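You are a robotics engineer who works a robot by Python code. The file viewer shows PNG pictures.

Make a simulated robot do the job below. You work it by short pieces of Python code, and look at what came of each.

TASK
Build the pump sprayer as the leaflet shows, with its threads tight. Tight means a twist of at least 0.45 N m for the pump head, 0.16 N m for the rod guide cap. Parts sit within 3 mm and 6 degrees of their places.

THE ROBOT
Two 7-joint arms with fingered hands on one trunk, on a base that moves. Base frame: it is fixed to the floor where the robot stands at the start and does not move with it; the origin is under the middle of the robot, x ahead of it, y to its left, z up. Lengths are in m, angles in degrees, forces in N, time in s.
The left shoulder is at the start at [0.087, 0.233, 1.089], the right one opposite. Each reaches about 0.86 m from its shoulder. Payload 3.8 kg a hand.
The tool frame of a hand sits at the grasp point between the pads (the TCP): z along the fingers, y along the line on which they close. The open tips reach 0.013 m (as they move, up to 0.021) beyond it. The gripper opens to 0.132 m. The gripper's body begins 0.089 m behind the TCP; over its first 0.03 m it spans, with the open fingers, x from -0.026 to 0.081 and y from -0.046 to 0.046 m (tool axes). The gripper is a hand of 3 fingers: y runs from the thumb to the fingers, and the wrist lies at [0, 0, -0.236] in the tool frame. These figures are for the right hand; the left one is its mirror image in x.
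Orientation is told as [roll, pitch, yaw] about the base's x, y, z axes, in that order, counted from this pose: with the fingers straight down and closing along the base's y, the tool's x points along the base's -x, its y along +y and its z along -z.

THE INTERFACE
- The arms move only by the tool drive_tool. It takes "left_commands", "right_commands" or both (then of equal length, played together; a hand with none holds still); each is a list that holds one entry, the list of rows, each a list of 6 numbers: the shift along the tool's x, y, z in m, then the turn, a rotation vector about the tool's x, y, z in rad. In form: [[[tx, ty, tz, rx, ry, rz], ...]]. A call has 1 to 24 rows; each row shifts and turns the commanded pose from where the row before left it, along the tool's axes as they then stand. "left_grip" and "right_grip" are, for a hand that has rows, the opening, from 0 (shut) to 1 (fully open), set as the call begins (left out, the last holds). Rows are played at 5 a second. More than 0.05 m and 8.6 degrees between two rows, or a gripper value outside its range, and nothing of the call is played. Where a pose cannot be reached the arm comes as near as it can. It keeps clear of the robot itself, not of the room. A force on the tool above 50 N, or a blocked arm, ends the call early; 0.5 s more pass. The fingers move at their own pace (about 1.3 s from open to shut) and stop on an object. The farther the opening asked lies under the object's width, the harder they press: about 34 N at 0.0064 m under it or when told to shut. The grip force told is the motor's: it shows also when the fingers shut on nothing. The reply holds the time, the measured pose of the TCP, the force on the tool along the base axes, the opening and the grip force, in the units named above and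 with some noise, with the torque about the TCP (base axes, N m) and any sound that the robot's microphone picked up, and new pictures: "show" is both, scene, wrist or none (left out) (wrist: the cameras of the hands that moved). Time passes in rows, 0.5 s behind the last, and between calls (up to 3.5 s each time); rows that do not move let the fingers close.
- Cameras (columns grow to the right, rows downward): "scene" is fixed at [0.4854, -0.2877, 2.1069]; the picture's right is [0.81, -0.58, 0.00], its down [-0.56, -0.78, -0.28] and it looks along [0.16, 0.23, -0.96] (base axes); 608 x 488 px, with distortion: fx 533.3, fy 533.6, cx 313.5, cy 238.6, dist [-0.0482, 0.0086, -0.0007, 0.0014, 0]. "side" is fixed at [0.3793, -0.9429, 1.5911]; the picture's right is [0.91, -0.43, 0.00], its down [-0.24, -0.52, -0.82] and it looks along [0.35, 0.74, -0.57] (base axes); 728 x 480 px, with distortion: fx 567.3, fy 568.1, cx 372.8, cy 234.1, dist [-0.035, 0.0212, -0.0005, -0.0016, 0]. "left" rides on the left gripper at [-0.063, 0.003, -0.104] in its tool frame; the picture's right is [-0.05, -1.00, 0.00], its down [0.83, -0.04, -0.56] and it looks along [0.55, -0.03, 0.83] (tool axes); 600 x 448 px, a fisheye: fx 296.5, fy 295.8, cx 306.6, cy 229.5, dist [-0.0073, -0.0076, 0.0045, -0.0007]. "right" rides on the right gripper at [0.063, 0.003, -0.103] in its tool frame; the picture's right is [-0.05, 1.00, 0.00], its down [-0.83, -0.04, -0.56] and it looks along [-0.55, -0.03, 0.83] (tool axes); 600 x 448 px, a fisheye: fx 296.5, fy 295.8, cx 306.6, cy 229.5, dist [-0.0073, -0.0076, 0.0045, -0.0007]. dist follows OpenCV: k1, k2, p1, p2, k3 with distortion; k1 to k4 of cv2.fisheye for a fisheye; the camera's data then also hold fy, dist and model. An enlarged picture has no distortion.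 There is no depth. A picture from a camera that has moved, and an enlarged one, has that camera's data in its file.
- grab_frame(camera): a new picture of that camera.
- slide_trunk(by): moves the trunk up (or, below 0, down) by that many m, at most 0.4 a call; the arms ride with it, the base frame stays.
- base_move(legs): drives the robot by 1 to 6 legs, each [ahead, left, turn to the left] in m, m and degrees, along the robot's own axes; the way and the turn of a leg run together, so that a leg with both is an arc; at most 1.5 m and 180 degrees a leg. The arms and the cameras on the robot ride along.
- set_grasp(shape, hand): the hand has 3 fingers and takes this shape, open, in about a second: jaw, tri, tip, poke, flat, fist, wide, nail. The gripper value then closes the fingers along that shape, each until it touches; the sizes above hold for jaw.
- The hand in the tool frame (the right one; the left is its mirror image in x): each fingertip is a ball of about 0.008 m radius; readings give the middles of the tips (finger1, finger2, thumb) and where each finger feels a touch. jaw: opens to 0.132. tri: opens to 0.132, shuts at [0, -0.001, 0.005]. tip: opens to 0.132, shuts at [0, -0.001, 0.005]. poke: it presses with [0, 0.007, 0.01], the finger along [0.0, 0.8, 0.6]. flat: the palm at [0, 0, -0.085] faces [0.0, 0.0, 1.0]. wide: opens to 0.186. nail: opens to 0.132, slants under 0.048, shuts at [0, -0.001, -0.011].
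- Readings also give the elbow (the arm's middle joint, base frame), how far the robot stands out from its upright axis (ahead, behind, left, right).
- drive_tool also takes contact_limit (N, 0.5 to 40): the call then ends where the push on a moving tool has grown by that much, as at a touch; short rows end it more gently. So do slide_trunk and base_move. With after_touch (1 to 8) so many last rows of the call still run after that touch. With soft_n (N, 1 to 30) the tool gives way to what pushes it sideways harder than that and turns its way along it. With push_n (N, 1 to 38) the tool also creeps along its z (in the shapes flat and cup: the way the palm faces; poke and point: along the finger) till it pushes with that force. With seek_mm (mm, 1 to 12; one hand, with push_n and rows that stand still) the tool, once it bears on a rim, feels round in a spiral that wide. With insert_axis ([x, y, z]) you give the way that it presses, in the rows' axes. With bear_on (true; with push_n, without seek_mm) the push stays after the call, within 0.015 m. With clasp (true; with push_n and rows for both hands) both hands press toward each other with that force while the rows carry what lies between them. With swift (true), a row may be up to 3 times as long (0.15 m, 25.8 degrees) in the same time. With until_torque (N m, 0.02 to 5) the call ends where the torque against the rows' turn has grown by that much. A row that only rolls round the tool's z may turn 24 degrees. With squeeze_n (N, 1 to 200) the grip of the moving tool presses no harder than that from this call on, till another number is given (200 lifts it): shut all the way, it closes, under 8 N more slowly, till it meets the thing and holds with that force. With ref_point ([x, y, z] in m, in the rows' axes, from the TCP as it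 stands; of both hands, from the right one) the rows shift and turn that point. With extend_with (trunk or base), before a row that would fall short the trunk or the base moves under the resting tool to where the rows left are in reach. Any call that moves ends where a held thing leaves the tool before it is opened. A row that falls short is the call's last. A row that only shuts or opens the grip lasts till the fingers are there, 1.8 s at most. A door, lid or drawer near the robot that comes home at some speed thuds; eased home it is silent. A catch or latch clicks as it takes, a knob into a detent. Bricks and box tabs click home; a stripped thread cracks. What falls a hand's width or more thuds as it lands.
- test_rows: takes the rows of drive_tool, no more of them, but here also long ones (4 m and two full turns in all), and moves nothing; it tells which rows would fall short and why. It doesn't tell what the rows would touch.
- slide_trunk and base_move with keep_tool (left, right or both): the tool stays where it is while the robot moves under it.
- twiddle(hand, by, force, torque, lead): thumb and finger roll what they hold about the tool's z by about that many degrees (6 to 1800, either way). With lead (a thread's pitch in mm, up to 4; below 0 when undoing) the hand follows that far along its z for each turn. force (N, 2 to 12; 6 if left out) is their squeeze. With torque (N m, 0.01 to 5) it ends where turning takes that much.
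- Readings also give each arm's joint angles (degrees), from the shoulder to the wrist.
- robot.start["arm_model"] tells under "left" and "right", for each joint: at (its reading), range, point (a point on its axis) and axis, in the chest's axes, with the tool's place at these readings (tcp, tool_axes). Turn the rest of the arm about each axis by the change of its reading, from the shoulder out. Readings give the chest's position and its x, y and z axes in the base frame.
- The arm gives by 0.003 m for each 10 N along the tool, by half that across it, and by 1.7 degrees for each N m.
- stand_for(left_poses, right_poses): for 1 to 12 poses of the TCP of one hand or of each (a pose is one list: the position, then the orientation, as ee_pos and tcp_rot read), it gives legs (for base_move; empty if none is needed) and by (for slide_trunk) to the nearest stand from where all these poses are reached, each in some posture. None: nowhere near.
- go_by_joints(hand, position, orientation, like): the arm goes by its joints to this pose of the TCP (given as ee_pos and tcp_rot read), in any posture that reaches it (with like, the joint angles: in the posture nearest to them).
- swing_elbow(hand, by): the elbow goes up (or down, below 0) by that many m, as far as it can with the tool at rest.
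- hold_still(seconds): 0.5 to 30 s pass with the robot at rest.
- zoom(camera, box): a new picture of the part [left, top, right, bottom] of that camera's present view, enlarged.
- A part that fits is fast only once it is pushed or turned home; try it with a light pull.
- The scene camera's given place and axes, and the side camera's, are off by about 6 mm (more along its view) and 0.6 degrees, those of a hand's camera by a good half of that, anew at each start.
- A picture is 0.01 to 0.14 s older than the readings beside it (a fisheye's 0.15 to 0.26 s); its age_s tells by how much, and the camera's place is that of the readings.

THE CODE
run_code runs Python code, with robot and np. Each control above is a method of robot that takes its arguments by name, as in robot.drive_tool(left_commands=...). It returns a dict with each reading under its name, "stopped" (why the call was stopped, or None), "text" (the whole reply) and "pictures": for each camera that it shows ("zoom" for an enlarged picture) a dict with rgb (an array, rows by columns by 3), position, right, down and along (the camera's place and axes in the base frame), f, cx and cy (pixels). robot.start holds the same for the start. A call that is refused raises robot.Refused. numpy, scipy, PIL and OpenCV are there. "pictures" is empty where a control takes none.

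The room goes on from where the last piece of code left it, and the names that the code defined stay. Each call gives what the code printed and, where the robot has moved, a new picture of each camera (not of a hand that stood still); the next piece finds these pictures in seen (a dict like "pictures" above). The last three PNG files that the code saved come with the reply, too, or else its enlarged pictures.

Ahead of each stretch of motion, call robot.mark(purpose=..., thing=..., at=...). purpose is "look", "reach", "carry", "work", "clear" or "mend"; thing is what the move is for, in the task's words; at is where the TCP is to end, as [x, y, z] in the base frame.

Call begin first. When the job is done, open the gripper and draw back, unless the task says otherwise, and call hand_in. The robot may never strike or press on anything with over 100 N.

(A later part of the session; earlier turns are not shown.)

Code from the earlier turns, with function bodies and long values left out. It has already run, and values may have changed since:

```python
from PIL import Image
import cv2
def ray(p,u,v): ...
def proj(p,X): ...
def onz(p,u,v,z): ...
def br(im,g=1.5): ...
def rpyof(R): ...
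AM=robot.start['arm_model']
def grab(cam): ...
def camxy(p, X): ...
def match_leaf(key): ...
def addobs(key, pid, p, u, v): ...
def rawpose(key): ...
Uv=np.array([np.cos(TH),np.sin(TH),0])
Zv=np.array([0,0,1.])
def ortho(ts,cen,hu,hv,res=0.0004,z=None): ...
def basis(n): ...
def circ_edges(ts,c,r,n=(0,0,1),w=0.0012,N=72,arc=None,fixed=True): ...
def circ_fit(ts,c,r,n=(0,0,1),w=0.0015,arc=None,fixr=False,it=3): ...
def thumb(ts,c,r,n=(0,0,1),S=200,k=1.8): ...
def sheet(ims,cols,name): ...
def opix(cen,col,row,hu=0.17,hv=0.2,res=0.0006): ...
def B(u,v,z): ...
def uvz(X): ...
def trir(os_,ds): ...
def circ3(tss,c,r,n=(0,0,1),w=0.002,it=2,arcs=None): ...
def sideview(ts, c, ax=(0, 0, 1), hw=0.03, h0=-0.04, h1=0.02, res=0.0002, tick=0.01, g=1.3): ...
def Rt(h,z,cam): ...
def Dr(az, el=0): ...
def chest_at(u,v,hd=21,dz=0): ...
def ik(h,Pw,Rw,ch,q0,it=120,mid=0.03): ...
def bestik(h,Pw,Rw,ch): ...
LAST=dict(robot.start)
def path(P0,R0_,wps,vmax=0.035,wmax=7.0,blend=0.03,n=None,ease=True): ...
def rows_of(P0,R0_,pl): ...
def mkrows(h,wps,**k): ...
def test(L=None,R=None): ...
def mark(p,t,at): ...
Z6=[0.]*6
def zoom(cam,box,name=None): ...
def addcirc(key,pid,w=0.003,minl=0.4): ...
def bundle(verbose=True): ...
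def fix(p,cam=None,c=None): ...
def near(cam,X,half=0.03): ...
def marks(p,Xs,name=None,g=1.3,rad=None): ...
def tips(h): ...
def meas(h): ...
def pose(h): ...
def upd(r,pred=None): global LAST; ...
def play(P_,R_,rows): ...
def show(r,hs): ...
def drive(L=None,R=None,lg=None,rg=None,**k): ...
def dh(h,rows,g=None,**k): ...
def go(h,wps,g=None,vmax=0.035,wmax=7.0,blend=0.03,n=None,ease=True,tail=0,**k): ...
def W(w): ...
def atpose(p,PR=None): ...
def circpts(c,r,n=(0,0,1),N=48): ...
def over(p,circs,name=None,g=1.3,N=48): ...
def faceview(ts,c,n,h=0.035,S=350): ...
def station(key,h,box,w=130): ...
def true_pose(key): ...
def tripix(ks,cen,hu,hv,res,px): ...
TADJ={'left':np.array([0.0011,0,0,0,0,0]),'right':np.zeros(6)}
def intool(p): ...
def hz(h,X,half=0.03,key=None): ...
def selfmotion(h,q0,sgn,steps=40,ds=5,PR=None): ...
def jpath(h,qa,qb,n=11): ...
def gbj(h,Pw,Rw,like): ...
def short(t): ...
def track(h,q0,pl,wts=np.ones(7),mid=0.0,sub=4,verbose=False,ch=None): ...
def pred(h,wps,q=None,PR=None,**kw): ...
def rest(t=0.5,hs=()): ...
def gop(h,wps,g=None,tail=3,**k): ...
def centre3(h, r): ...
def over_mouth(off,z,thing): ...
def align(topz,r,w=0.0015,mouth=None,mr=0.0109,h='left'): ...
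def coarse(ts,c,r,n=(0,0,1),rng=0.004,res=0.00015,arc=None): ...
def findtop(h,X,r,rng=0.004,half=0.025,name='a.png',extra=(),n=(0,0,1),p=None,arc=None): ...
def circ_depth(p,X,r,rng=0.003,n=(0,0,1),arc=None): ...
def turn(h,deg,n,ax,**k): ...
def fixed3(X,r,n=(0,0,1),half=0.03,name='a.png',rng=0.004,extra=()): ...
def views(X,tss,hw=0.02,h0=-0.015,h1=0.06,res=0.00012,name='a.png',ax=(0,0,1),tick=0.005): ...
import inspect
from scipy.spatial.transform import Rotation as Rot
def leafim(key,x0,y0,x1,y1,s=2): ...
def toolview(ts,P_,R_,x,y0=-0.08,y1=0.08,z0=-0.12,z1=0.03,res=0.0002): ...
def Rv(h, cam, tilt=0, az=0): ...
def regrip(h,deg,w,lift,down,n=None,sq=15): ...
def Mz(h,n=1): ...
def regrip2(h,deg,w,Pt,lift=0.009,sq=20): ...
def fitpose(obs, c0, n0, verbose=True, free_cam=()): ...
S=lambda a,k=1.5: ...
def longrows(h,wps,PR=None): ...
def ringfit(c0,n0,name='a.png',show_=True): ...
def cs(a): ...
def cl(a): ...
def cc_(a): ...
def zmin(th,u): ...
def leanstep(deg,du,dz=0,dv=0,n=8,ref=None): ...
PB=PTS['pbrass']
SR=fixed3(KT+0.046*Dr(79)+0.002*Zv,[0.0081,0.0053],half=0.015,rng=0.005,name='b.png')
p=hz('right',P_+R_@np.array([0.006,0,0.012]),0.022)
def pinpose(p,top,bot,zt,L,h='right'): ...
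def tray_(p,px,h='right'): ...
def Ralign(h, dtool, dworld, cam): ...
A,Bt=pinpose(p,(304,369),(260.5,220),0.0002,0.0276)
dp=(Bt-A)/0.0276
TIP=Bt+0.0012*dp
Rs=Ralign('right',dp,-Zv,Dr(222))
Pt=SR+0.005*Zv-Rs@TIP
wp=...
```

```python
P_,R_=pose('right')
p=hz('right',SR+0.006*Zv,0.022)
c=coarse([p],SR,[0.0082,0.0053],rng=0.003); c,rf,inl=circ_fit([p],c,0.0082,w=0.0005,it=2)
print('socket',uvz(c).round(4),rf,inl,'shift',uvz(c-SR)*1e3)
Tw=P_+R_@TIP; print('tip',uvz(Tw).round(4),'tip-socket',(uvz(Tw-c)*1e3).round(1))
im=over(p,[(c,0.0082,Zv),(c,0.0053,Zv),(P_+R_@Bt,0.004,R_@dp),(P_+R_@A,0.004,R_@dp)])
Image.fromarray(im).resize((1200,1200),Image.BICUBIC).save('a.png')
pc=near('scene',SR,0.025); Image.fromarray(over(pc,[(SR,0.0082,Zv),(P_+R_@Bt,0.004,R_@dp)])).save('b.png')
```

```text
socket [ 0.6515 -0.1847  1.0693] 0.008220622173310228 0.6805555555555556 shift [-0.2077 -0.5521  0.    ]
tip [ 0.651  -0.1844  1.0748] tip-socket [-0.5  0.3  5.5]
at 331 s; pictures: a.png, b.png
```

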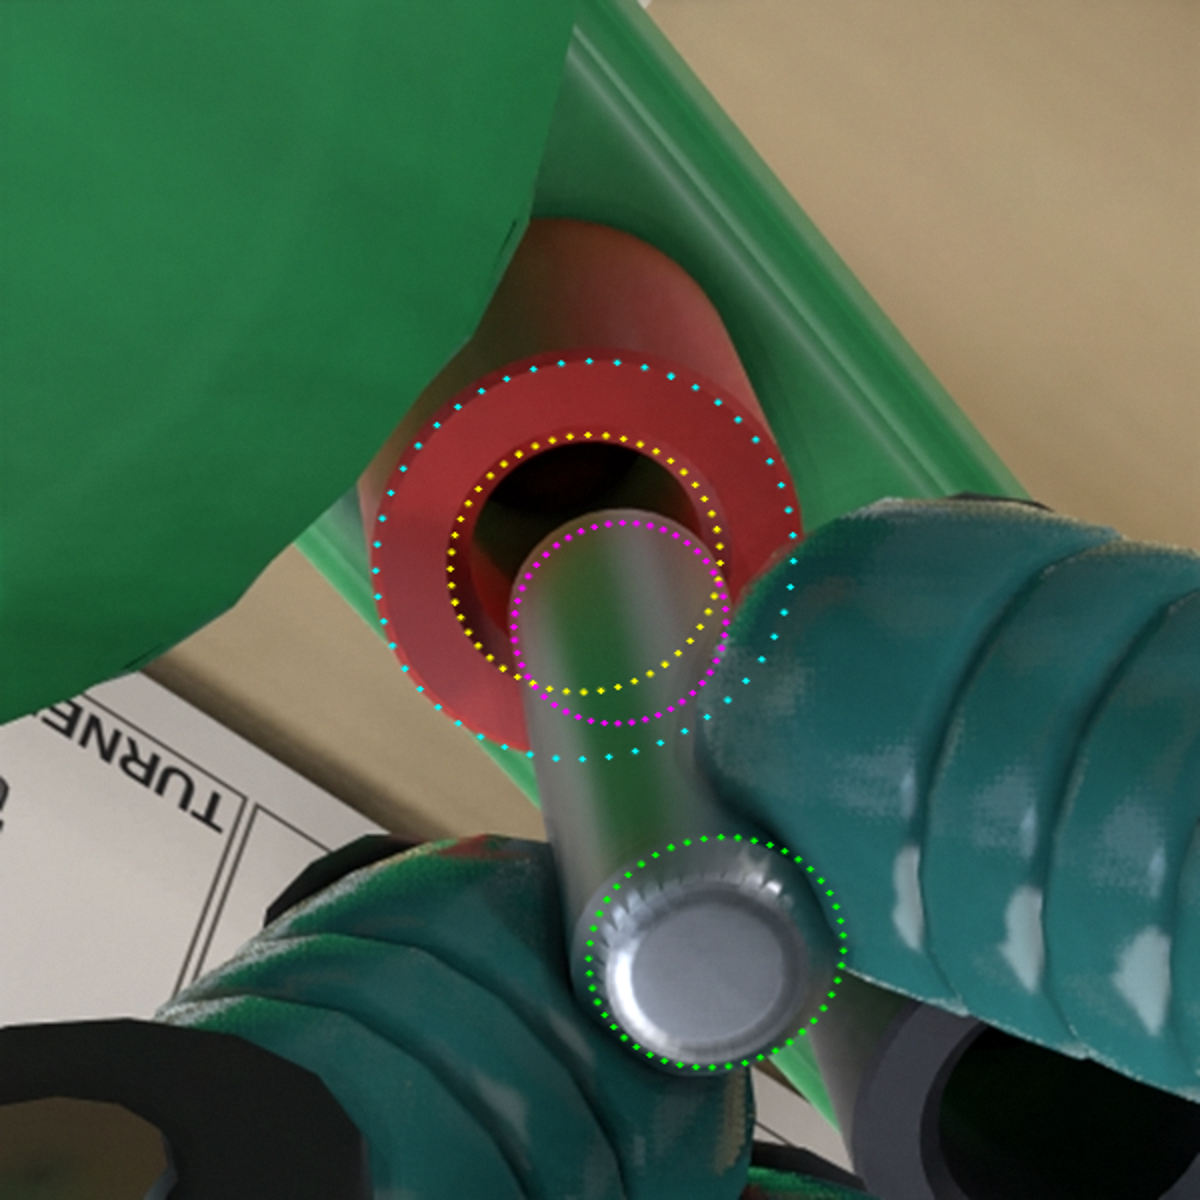

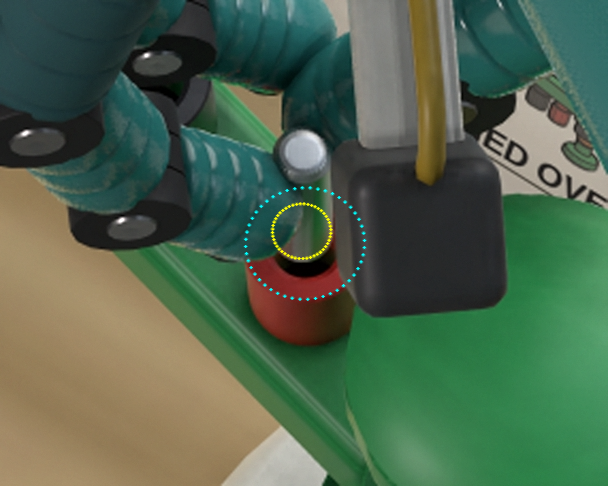

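```python
P_,R_=pose('right')
d=0.0007*Uv
r=go('right',[(P_+d-0.002*Zv,R_,0.002),(P_+d-0.025*Zv,R_,0.002)],blend=0.0005,contact_limit=4)
r=rest(0.5,['right'])
P_,R_=pose('right'); print('tip depth',(SR-(P_+R_@TIP))[2])
p=hz('right',SR+0.006*Zv,0.022); Image.fromarray(br(p['rgb'],1.3)).save('a.png')
```

```text
STOPPED: stopped in row 14 (right hand): the force on the tool changed by as much as was asked; the commanded pose now lies on the row's line, as far along as the tool got
right t 334.4 uvz [ 0.6589 -0.1812  1.082 ] rot [6.4, 2.7, 63.1] F [0.6 0.3 1.4] M [ 0.04  0.01 -0.01] w 0.0002 g 13.5 q [140.2, 33.9, -75.8, 64.1, 118.5, -104.6, -65.7]
  | right_touch: [[0.0089, 0.0043, 0.0061], -, [0.003, -0.0025, 0.004]]
  | stopped in row 14 (right hand): the force on the tool changed by as much as was asked; the commanded pose now lies on the row's line, as far along as the tool got
right t 334.9 uvz [ 0.6589 -0.1812  1.082 ] rot [6.4, 2.7, 63.1] F [1.  1.  0.3] M [0.04 0.01 0.  ] w 0.0002 g 13.5 q [140.2, 33.9, -75.8, 64.1, 118.5, -104.6, -65.7]
  | left_mean force: [-0.11, 0.0, 0.06]
  | right_mean force: [0.01, 0.56, 0.83]
  | right_touch: [[0.0092, 0.0037, 0.0048], -, [0.0035, -0.0017, 0.0042]]
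tip depth 0.015673683420889484
at 335 s; pictures: scene, right, side, a.png
```

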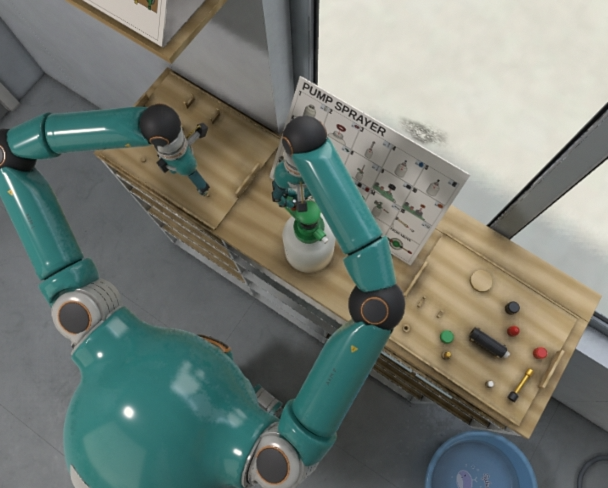

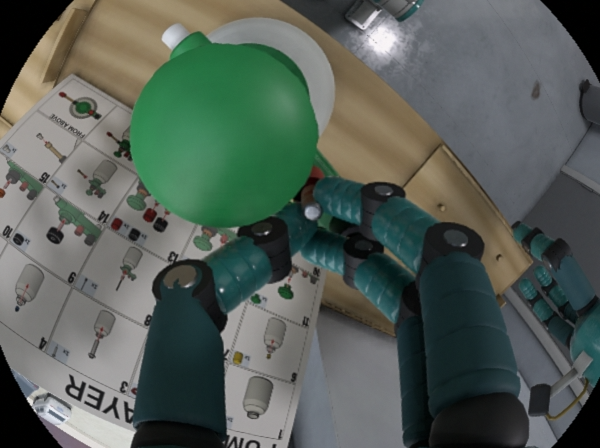

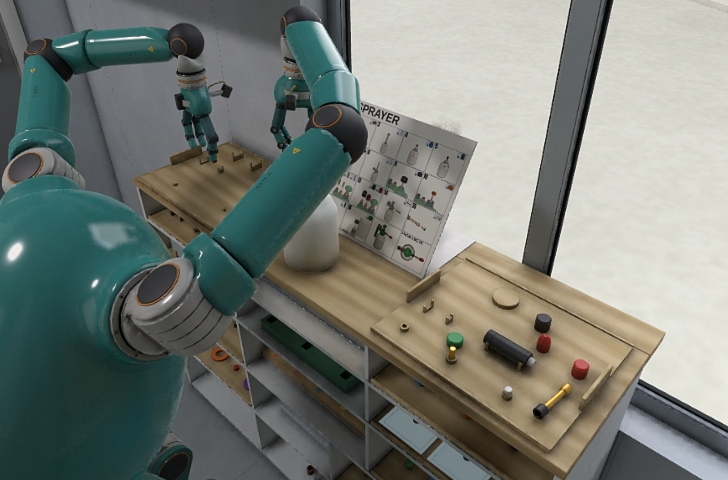

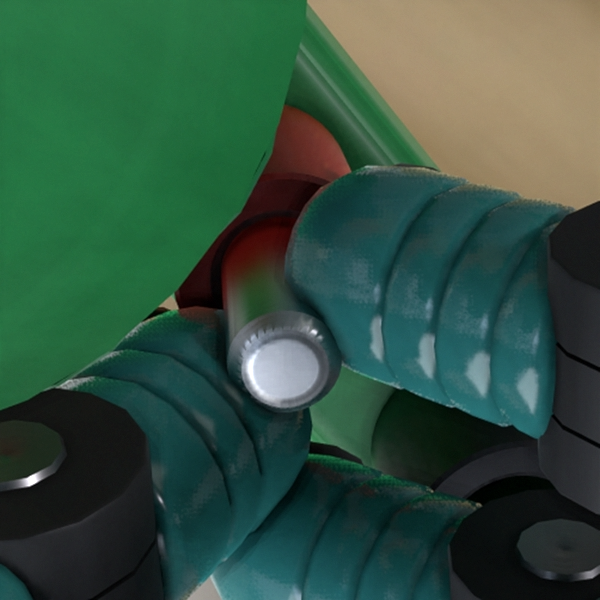

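```python
P_,R_=pose('right')
mark('work','steel pin',P_-0.001*Zv)
dn=[float(a) for a in R_.T@(-0.001*Zv)]
r=dh('right',[dn+[0,0,0]]*6+[Z6]*2,0,squeeze_n=20,contact_limit=10)
P_,R_=pose('right'); print('tip depth',(SR-(P_+R_@TIP))[2])
p=hz('right',SR+0.006*Zv,0.022); Image.fromarray(br(p['rgb'],1.3)).save('a.png')
```

```text
STOPPED: stopped in row 7 (right hand): the force on the tool changed by as much as was asked; the commanded pose now lies on the row's line, as far along as the tool got
right t 336.7 uvz [ 0.6587 -0.181   1.082 ] rot [6.2, 2.9, 62.9] F [0.8 0.8 1.8] M [-0.02  0.01 -0.01] w 0.0002 g 20.1 q [140.2, 33.6, -75.6, 63.8, 118.3, -105.0, -65.6]
  | right_touch: [[0.0086, 0.0042, 0.0053], -, [0.002, -0.0031, 0.0047]]
  | stopped in row 7 (right hand): the force on the tool changed by as much as was asked; the commanded pose now lies on the row's line, as far along as the tool got
tip depth 0.015667386909007153
at 337 s; pictures: scene, side, a.png
```

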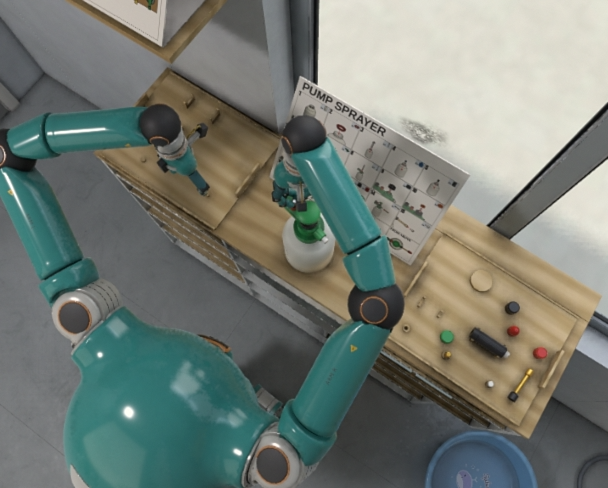

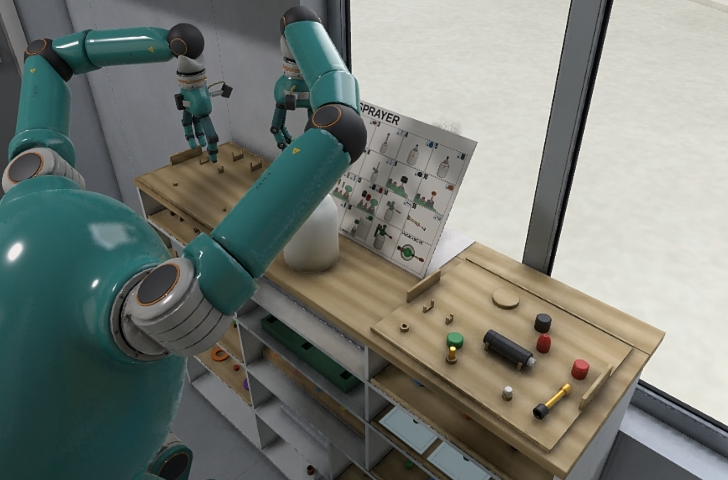

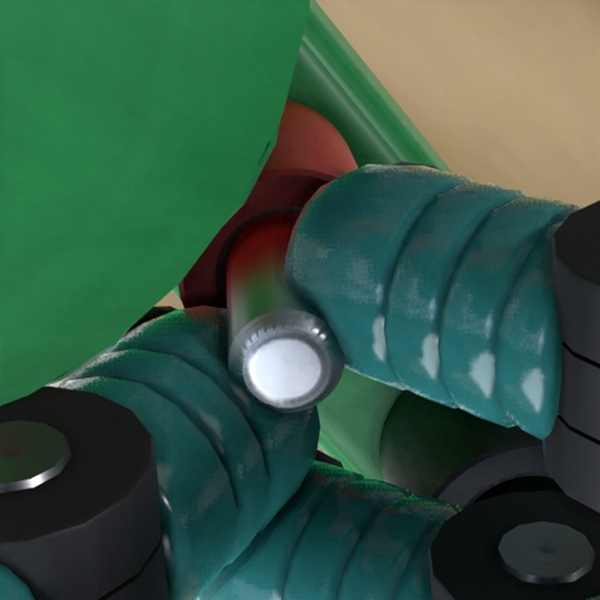

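```python
P_,R_=pose('right')
mark('clear','steel pin',P_+0.05*Zv)
r=dh('right',[Z6],W(0.010))
Rp=Rv('right',200)
PBr=PB+(0.0-0.0003)*Uv
Pt=PBr+0.02*Zv-Rp@np.array([0.006,0.001,0])
mark('reach','brass pin',Pt-0.02*Zv)
wp=[(P_+0.02*Zv,R_,0.012),(P_+0.05*Zv-0.015*Uv,R_,0.03),(B(0.59,-0.31,1.125),Rp),(B(0.60,-0.52,0.99),Rp),(Pt,Rp)]
pred('right',wp)
r=gop('right',wp,W(0.016),vmax=0.04)
print(LAST['right_fingertips'])
c=findtop('right',PB,0.0046,half=0.02,extra=[(-0.001,0.0055)])
c1=fixed3(SR+0.0138*Zv,[0.0028],half=0.015,rng=0.002,name='b.png',extra=[(-0.0012,0.004),(-0.0138,0.0082)])
```

```text
right t 338.1 uvz [ 0.6587 -0.1812  1.0816] rot [6.2, 2.9, 62.9] F [ 1.3 -0.6  0.2] M [-0.03  0.    0.  ] w 0.0094 g 0.0 q [140.1, 33.6, -75.7, 63.9, 118.3, -105.0, -65.6]
  | left_mean force: [0.05, -0.05, 0.18]
  | right_mean force: [0.17, 0.04, 0.44]
  | right_touch: [-, [-0.0158, 0.0117, 0.013], -]
    [ 140.   33.  -75.   63.  118. -106.  -66.] 0.0 [ 0.54 -0.44  1.23]
    [ 142.   43.  -71.   76.  120. -109.  -51.] 0.0 [ 0.52 -0.49  1.25]
    [ 137.   66.  -69.  102.  120. -107.  -37.] 0.0 [ 0.49 -0.61  1.23]
    [ 125.   85.  -69.  113.  114. -102.  -50.] 0.0 [ 0.43 -0.7   1.19]
    [111.  99. -72. 113. 106. -92. -69.] 0.0 [ 0.36 -0.74  1.16]
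    [102. 103. -75. 108. 103. -84. -81.] 0.0 [ 0.34 -0.75  1.16]
right t 342.4 uvz [ 0.6147 -0.6349  0.895 ] rot [0.3, -0.1, 41.2] F [0.6 0.2 0.1] M [-0.02 -0.02 -0.01] w 0.0156 g 0.1 q [108.6, 103.0, -83.1, 107.5, 103.4, -82.6, -81.8]
  | left_mean force: [0.14, -0.09, 0.15]
  | right_mean force: [0.09, -0.28, -0.02]
  | the trunk leant on something, up to 5 N
  | heard: thud, thud, thud, thud
[[0.012, 0.0158, 0.0051], [-0.0114, 0.0164, 0.006], [0.0011, -0.0172, 0.0037]]
fit [ 0.6082 -0.6363  0.8749] r 4.33 inl 0.74 shift [0.3 0.4 0. ] tool [0.0066 0.0008 0.0201]
fixed [ 0.6517 -0.1818  1.0822] [0.13, 0.13] [(np.float64(2.8), np.float64(0.42)), (np.float64(2.66), np.float64(0.42))]
at 344 s; pictures: scene, right, side, a.png, b.png
```

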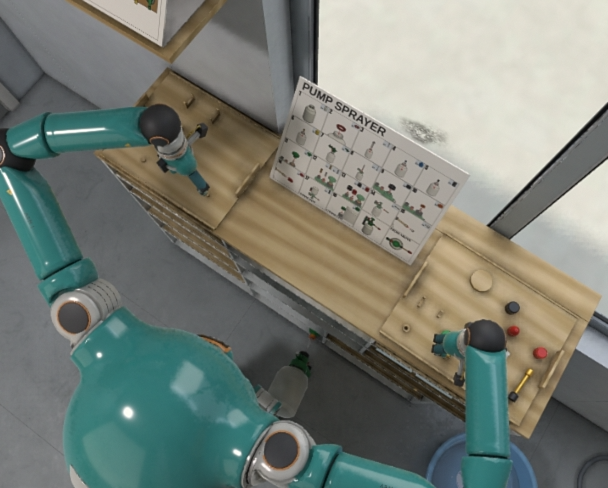

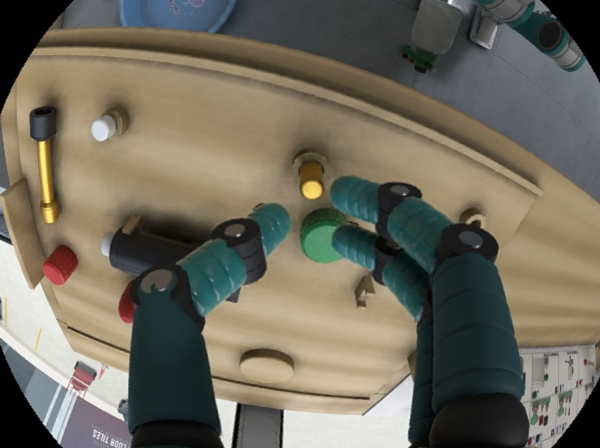

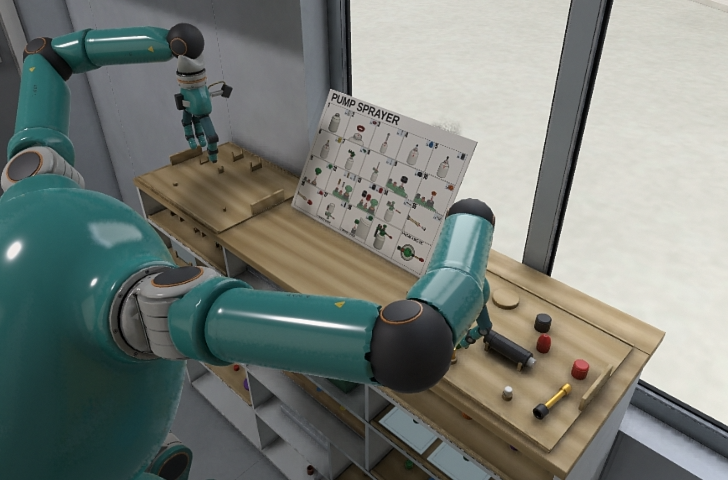

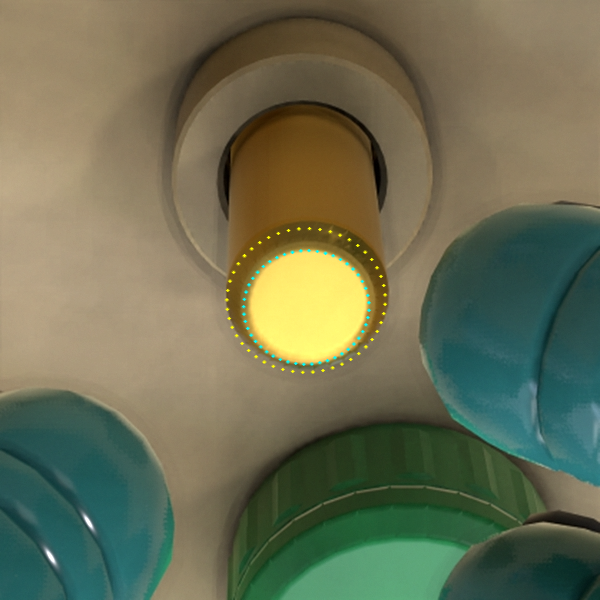

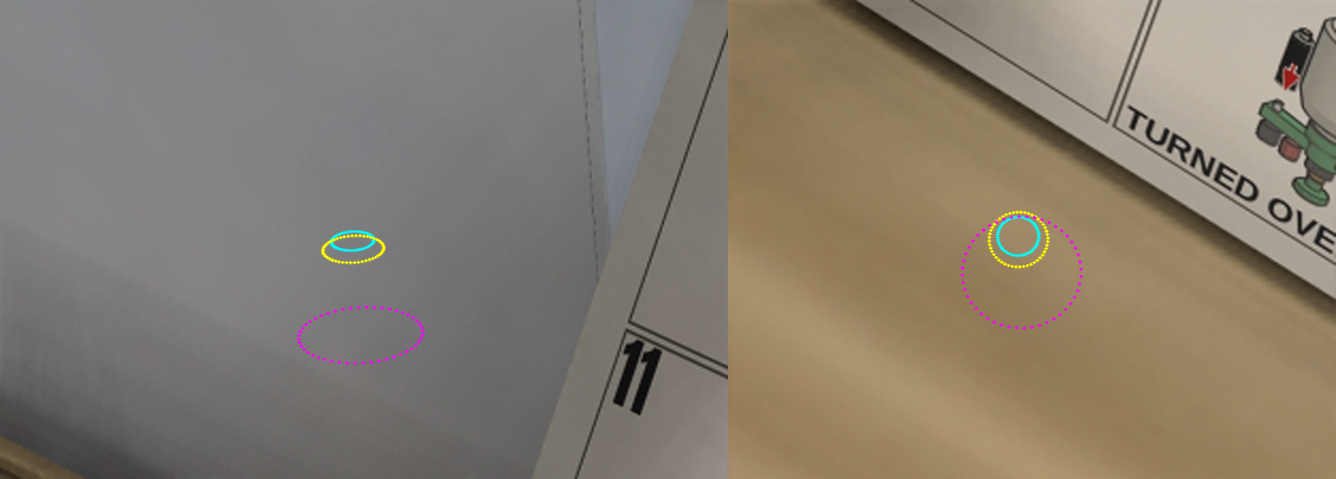

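```python
p1=zoom('scene',[230,310,380,430]); Image.fromarray(br(p1['rgb'],1.6)).resize((1216,972),Image.BICUBIC).save('a.png')
p2=zoom('right',[370,0,530,120]); Image.fromarray(br(p2['rgb'],1.6)).resize((1200,900),Image.BICUBIC).save('b.png')
pL=grab('left'); Image.fromarray(br(pL['rgb'],1.4)).resize((1200,896),Image.BICUBIC).save('c.png')
print(LAST['text'])
```

```text
time: 342.4
left_ee_pos: [0.5294, 0.2555, 1.0259]
left_tcp_rot: [0.0, 0.0, 11.0]
left_ft_force: [0.3, -0.2, 0.1]
left_mean force: [0.14, -0.09, 0.15]
left_moment: [0.01, -0.01, 0.01]
left_gripper_width: 0.0682
left_grip_force: 0.2
left_shape: jaw
left_fingertips: [[-0.0121, 0.0415, 0.0046], [0.0131, 0.0421, 0.0049], [-0.0001, -0.044, 0.004]]
left_joint angles: [141.4, 90.6, -91.1, 115.4, -63.0, 95.6, -45.8]
left_elbow: [0.2663, 0.3952, 1.2196]
right_ee_pos: [0.8019, -0.3718, 0.8956]
right_tcp_rot: [0.3, -0.1, 41.2]
right_ft_force: [0.5, 0.4, 0.1]
right_mean force: [0.09, -0.28, -0.02]
right_moment: [-0.01, -0.02, -0.01]
right_gripper_width: 0.0156
right_grip_force: 0.1
right_shape: tip
right_fingertips: [[0.012, 0.0158, 0.0051], [-0.0114, 0.0164, 0.006], [0.0011, -0.0172, 0.0037]]
right_joint angles: [108.6, 103.0, -83.1, 107.5, 103.4, -82.6, -81.8]
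right_elbow: [0.5879, -0.5803, 1.1624]
right joints allow a turn about the tool's z of: [250.0, -90.0]
the trunk leant on something, up to 5 N
trunk travel left (down, up): [-0.375, 0.106]
robot x, y, heading: [0.2247, -0.1475, 20.7]
stands out: [0.514, 0.28, 0.565, 0.608]
chest position: [0.2645, -0.1308, 1.0762]
chest axes: [[0.8355, 0.321, -0.446], [-0.3587, 0.9335, 0.0], [0.4163, 0.1599, 0.895]]
heard: thud, thud, thud, thud
at 346 s; pictures: a.png, b.png, c.png
```

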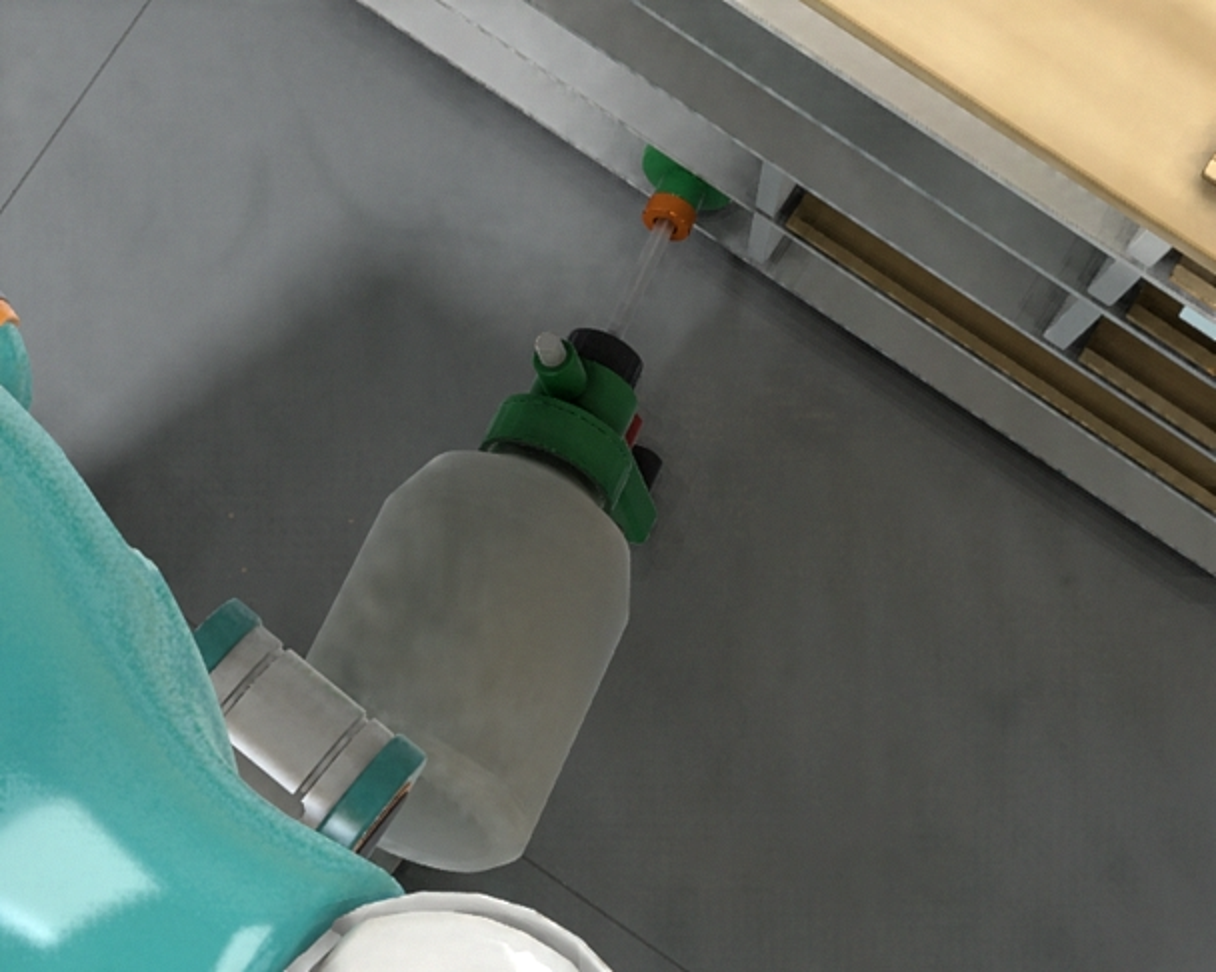

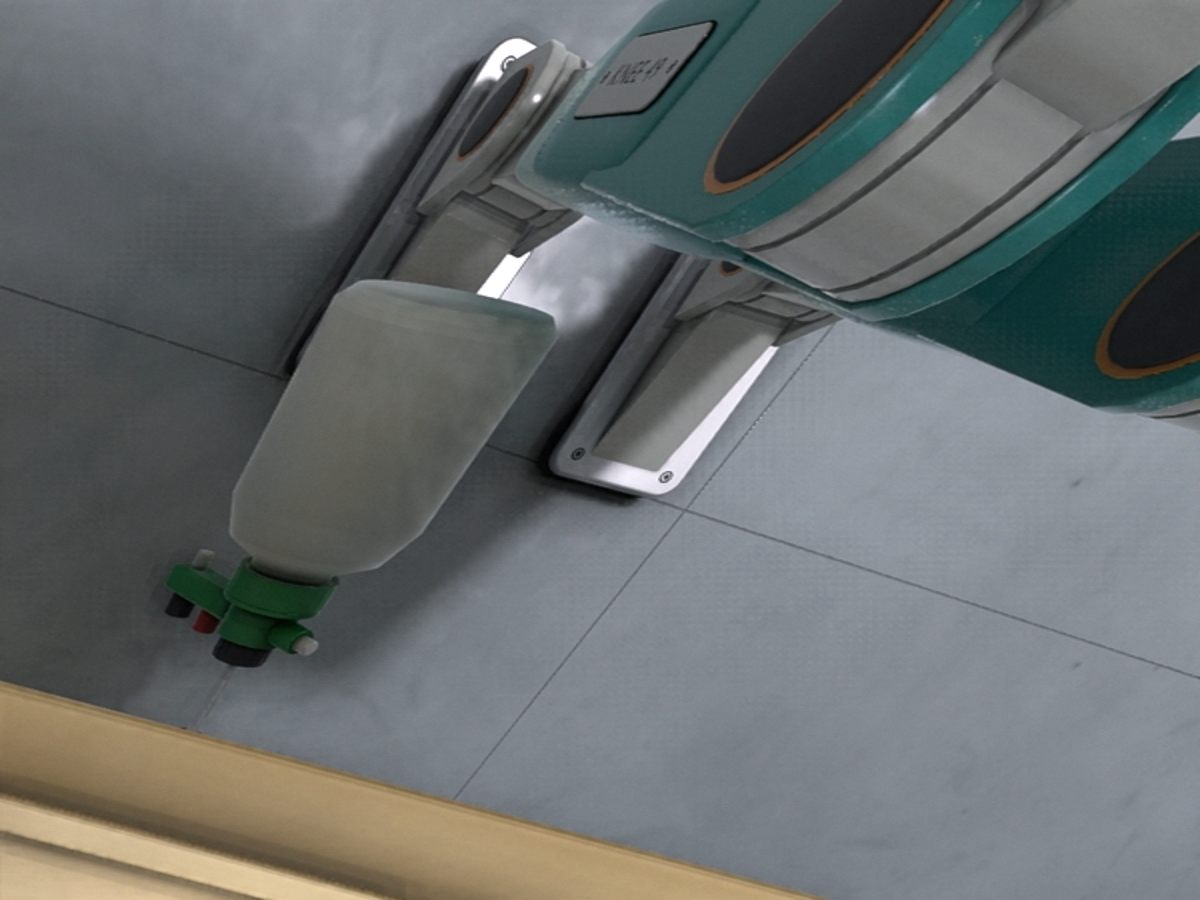

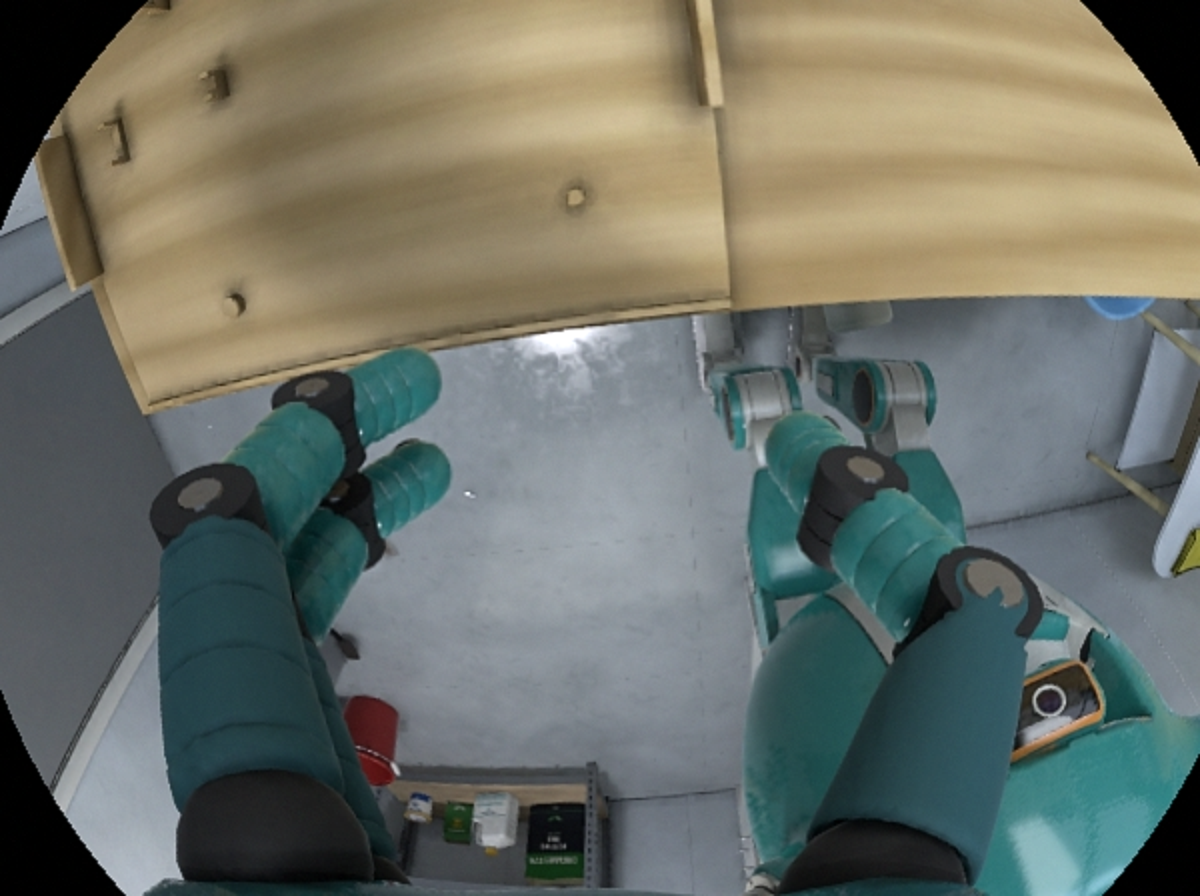

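```python
pz=atpose(zoom('left',[205,216,265,276])); pz['sc']=TADJ['left']
Image.fromarray(br(pz['rgb'],1.2)).save('a.png')
pL=grab('left'); Image.fromarray(br(pL['rgb'],1.4)).resize((1200,896),Image.BICUBIC).save('c.png')
pS=grab('scene'); Image.fromarray(br(pS['rgb'],1.5)).resize((1216,976),Image.BICUBIC).save('b.png')
f=fix(atpose(pL)); d=ray(f,235,246.5); X=f['position']+d*(0.004-f['position'][2])/d[2]; print(uvz(X),proj(fix(pS),X))
```

```text
[-0.1446  0.4885  0.004 ] [ 44.2691 368.0465]
at 346 s; pictures: a.png, c.png, b.png
```

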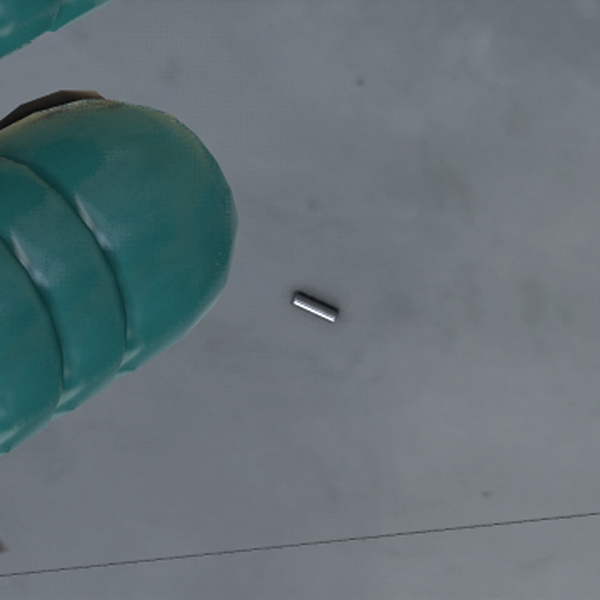

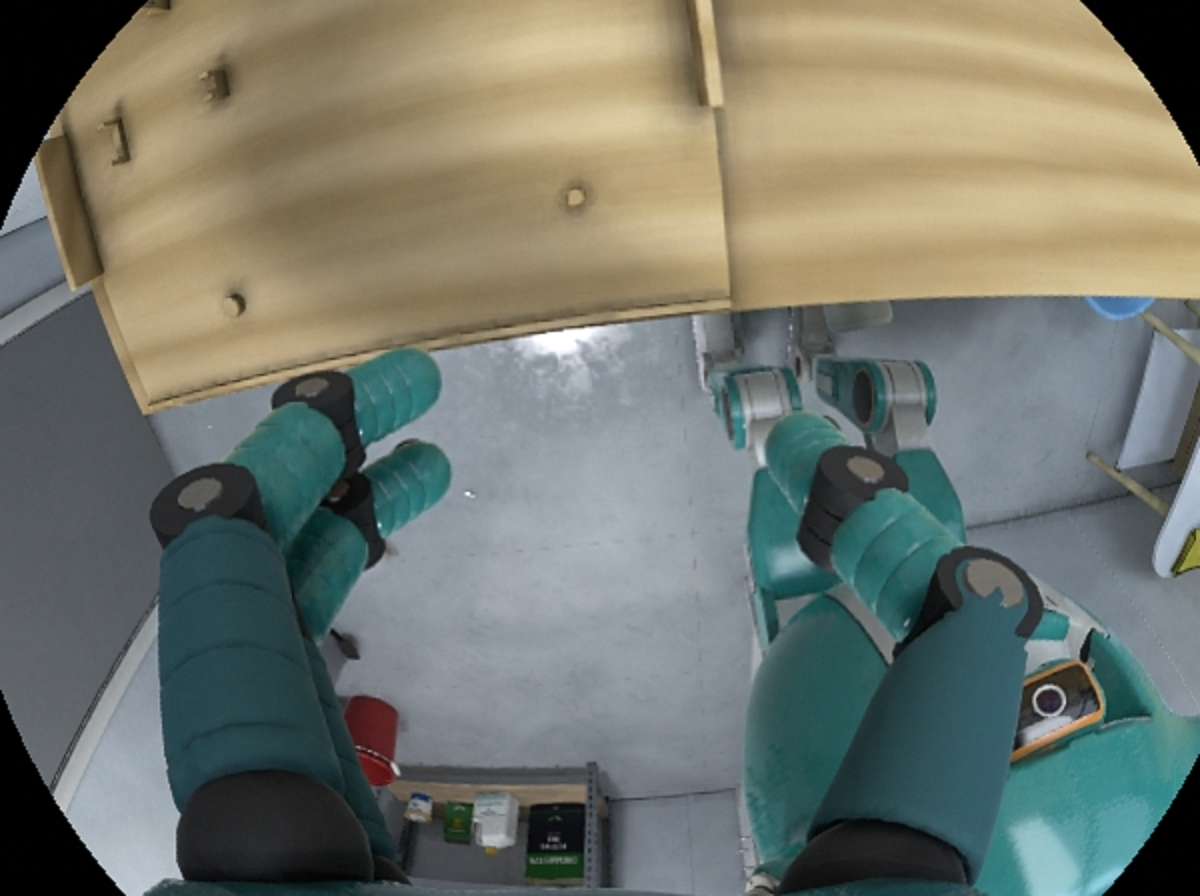

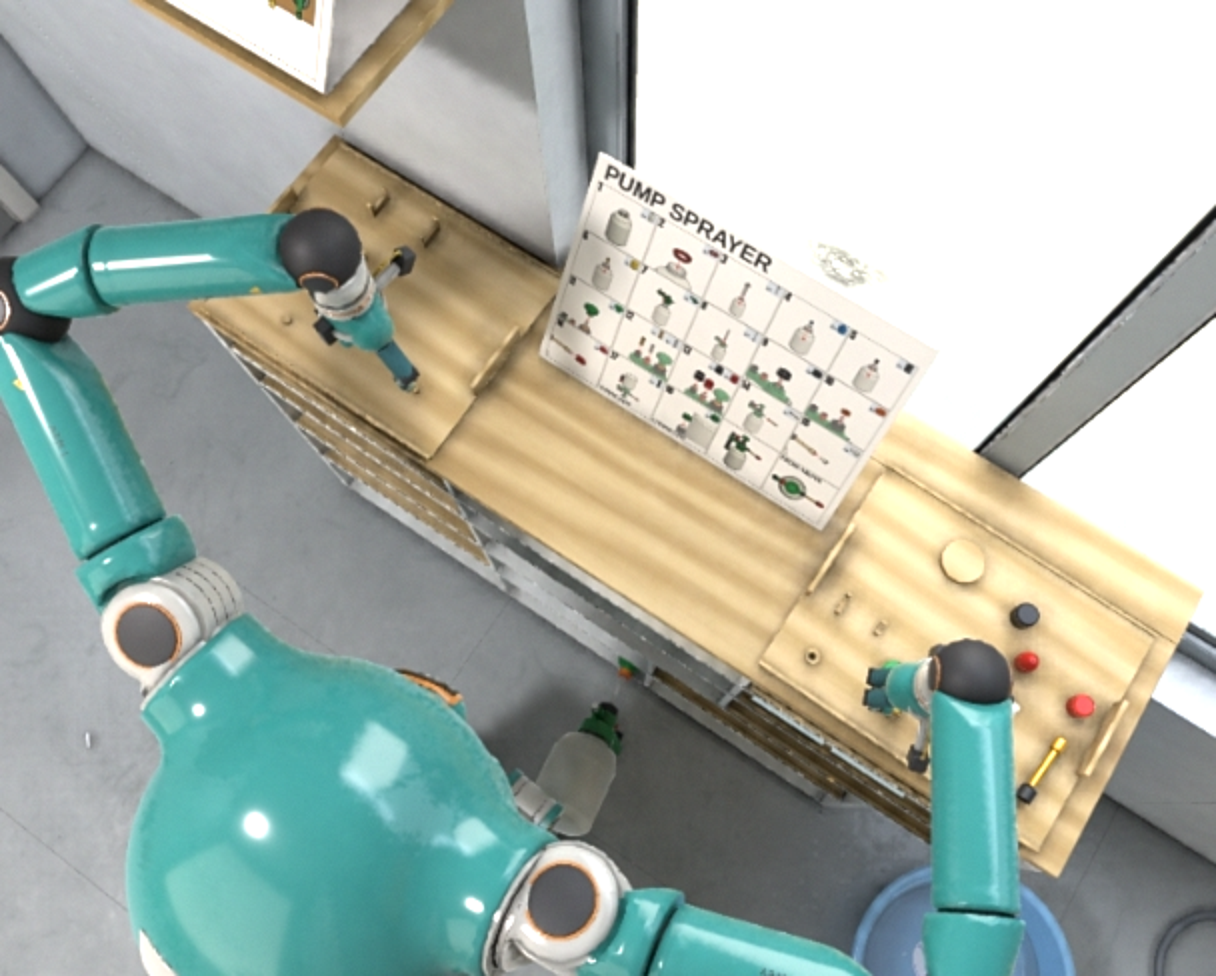

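```python
print(AM['right']['range'],AM['left']['range'])
f1=fix(p1); f2=fix(atpose(p2))
def tri2(a,b,k1=1216/p1['rgb'].shape[1],k2=1200/p2['rgb'].shape[1]):
    d1=ray(f1,a[0]/k1,a[1]/k1); d2=ray(f2,b[0]/k2,b[1]/k2); X,e=trir([f1['position'],f2['position']],[d1,d2]); return X,e
for nm,a,b in (('spigot',(548,349),(309,646)),('blk socket',(652,462),(177,610)),('red',(634,425),(203,627)),('cap',(607,350),(240,655)),('base',(432,790),(452,312)),('skirt',(560,445),(285,590))):
    X,e=tri2(a,b); print(nm,uvz(X).round(3),e)
print('knob',uvz(onz(f1,685*p1['rgb'].shape[1]/1216,180*p1['rgb'].shape[1]/1216,0.06)))
pS2=zoom('scene',[24,353,64,385]); Image.fromarray(br(pS2['rgb'],1.3)).save('a.png')
pD=zoom('side',[170,290,400,480]); Image.fromarray(br(pD['rgb'],1.5)).save('b.png')
print({k:v for k,v in robot.start.items() if k in('chest position','chest axes','stands out','trunk travel left (down, up)')})
```

```text
[[-66.0, 170.0], [-23.0, 147.0], [-147.0, 147.0], [2.0, 144.0], [-164.0, 164.0], [-115.0, 115.0], [-172.0, 172.0]] [[-66.0, 170.0], [-23.0, 147.0], [-147.0, 147.0], [2.0, 144.0], [-164.0, 164.0], [-115.0, 115.0], [-172.0, 172.0]]
spigot [ 0.412 -0.345  0.222] [55.09, 55.09]
blk socket [ 0.406 -0.41   0.177] [53.68, 53.68]
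red [ 0.412 -0.395  0.188] [54.59, 54.59]
cap [ 0.426 -0.371  0.209] [59.89, 59.89]
base [ 0.264 -0.383  0.242] [17.51, 17.51]
skirt [ 0.388 -0.37   0.21 ] [49.99, 49.99]
knob [ 0.5612 -0.3036  0.06  ]
{'trunk travel left (down, up)': [-0.375, 0.107], 'stands out': [0.49, 0.28, 0.493, 0.439], 'chest position': [0.0412, -0.0007, 1.0739], 'chest axes': [[0.8929, 0.0, -0.4503], [0.0, 1.0, 0.0], [0.4503, 0.0, 0.8929]]}
at 346 s; pictures: a.png, b.png
```

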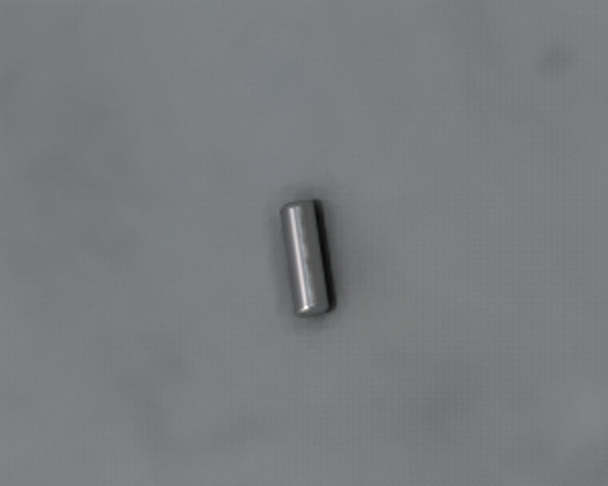

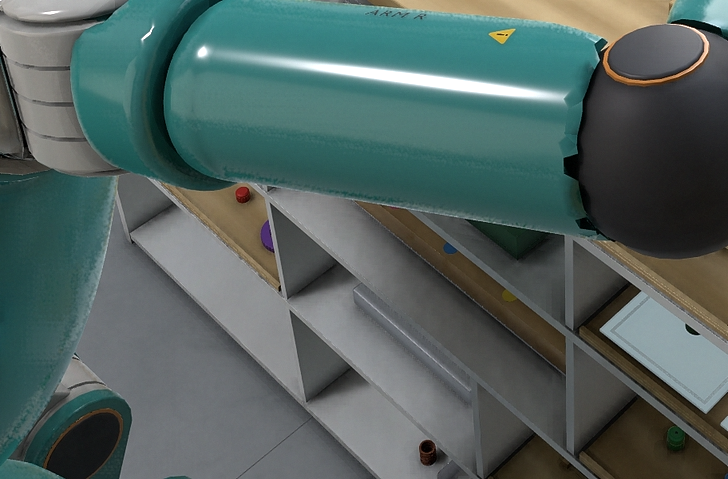

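```python
print(p1['rgb'].shape,p2['rgb'].shape)
def tri2(a,b):
    d1=ray(f1,a[0]*p1['rgb'].shape[1]/1216,a[1]*p1['rgb'].shape[0]/972); d2=ray(f2,b[0]*p2['rgb'].shape[1]/1200,b[1]*p2['rgb'].shape[0]/900); X,e=trir([f1['position'],f2['position']],[d1,d2]); return X,e
SP={}
for nm,a,b in (('spigot',(548,349),(309,646)),('blk socket',(652,462),(177,610)),('red',(634,425),(203,627)),('cap',(607,350),(240,655)),('base',(432,790),(452,312)),('skirt',(560,445),(285,590))):
    X,e=tri2(a,b); SP[nm]=X; print(nm,uvz(X).round(3),e)
pD=zoom('side',[270,400,370,480]); Image.fromarray(br(pD['rgb'],1.7)).save('b.png')
print(proj(fix(grab('side')),B(0.56,-0.30,0.06)))
PIN=onz(fix(pS2),305,258,0.004); a=onz(fix(pS2),300,203,0.004); b=onz(fix(pS2),311,314,0.004); print('pin',uvz(PIN),uvz(a),uvz(b))
```

```text
(486, 608, 3) (600, 600, 3)
spigot [ 0.455 -0.301  0.156] [0.25, 0.25]
blk socket [ 0.445 -0.364  0.046] [0.38, 0.38]
red [ 0.454 -0.348  0.073] [0.6, 0.6]
cap [ 0.471 -0.321  0.104] [1.63, 1.63]
base [ 0.275 -0.369  0.225] [1.07, 1.07]
skirt [ 0.423 -0.329  0.134] [1.72, 1.72]
[323.4167 499.0943]
pin [-0.1511  0.4842  0.004 ] [-0.1413  0.495   0.004 ] [-0.1608  0.473   0.004 ]
at 346 s; pictures: b.png
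```

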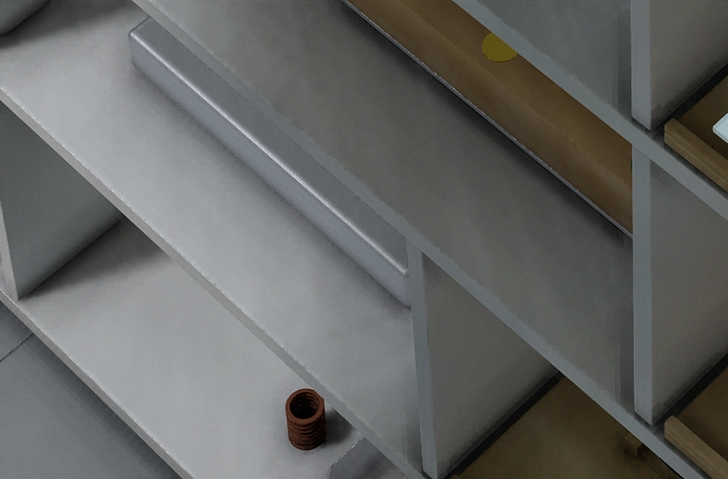

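```python
s0=robot.start['pictures']['side']['rgb']; s1=grab('side')['rgb']
Image.fromarray(np.hstack([cv2.resize(br(s[290:480,170:420],1.5),None,fx=3,fy=3,interpolation=cv2.INTER_CUBIC) for s in (s0,s1)])).save('a.png')
Rq=Rv('right',15)
for X in (B(0.30,-0.36,0.065),):
    o=robot.stand_for(right_poses=[[*map(float,X),*map(float,rpyof(Rq))]]); print(o['text'] if 'text' in o else o)
o=robot.stand_for(left_poses=[[*map(float,PIN+0.012*Zv),*map(float,rpyof(Rv('left',48)))]]); print(o['text'] if 'text' in o else o)
```

```text
legs: [[-0.15, 0.0, 0.0]]
by: -0.3
legs: [[-0.45, 0.375, 0.0]]
by: -0.3
at 346 s; pictures: scene, side, a.png
```

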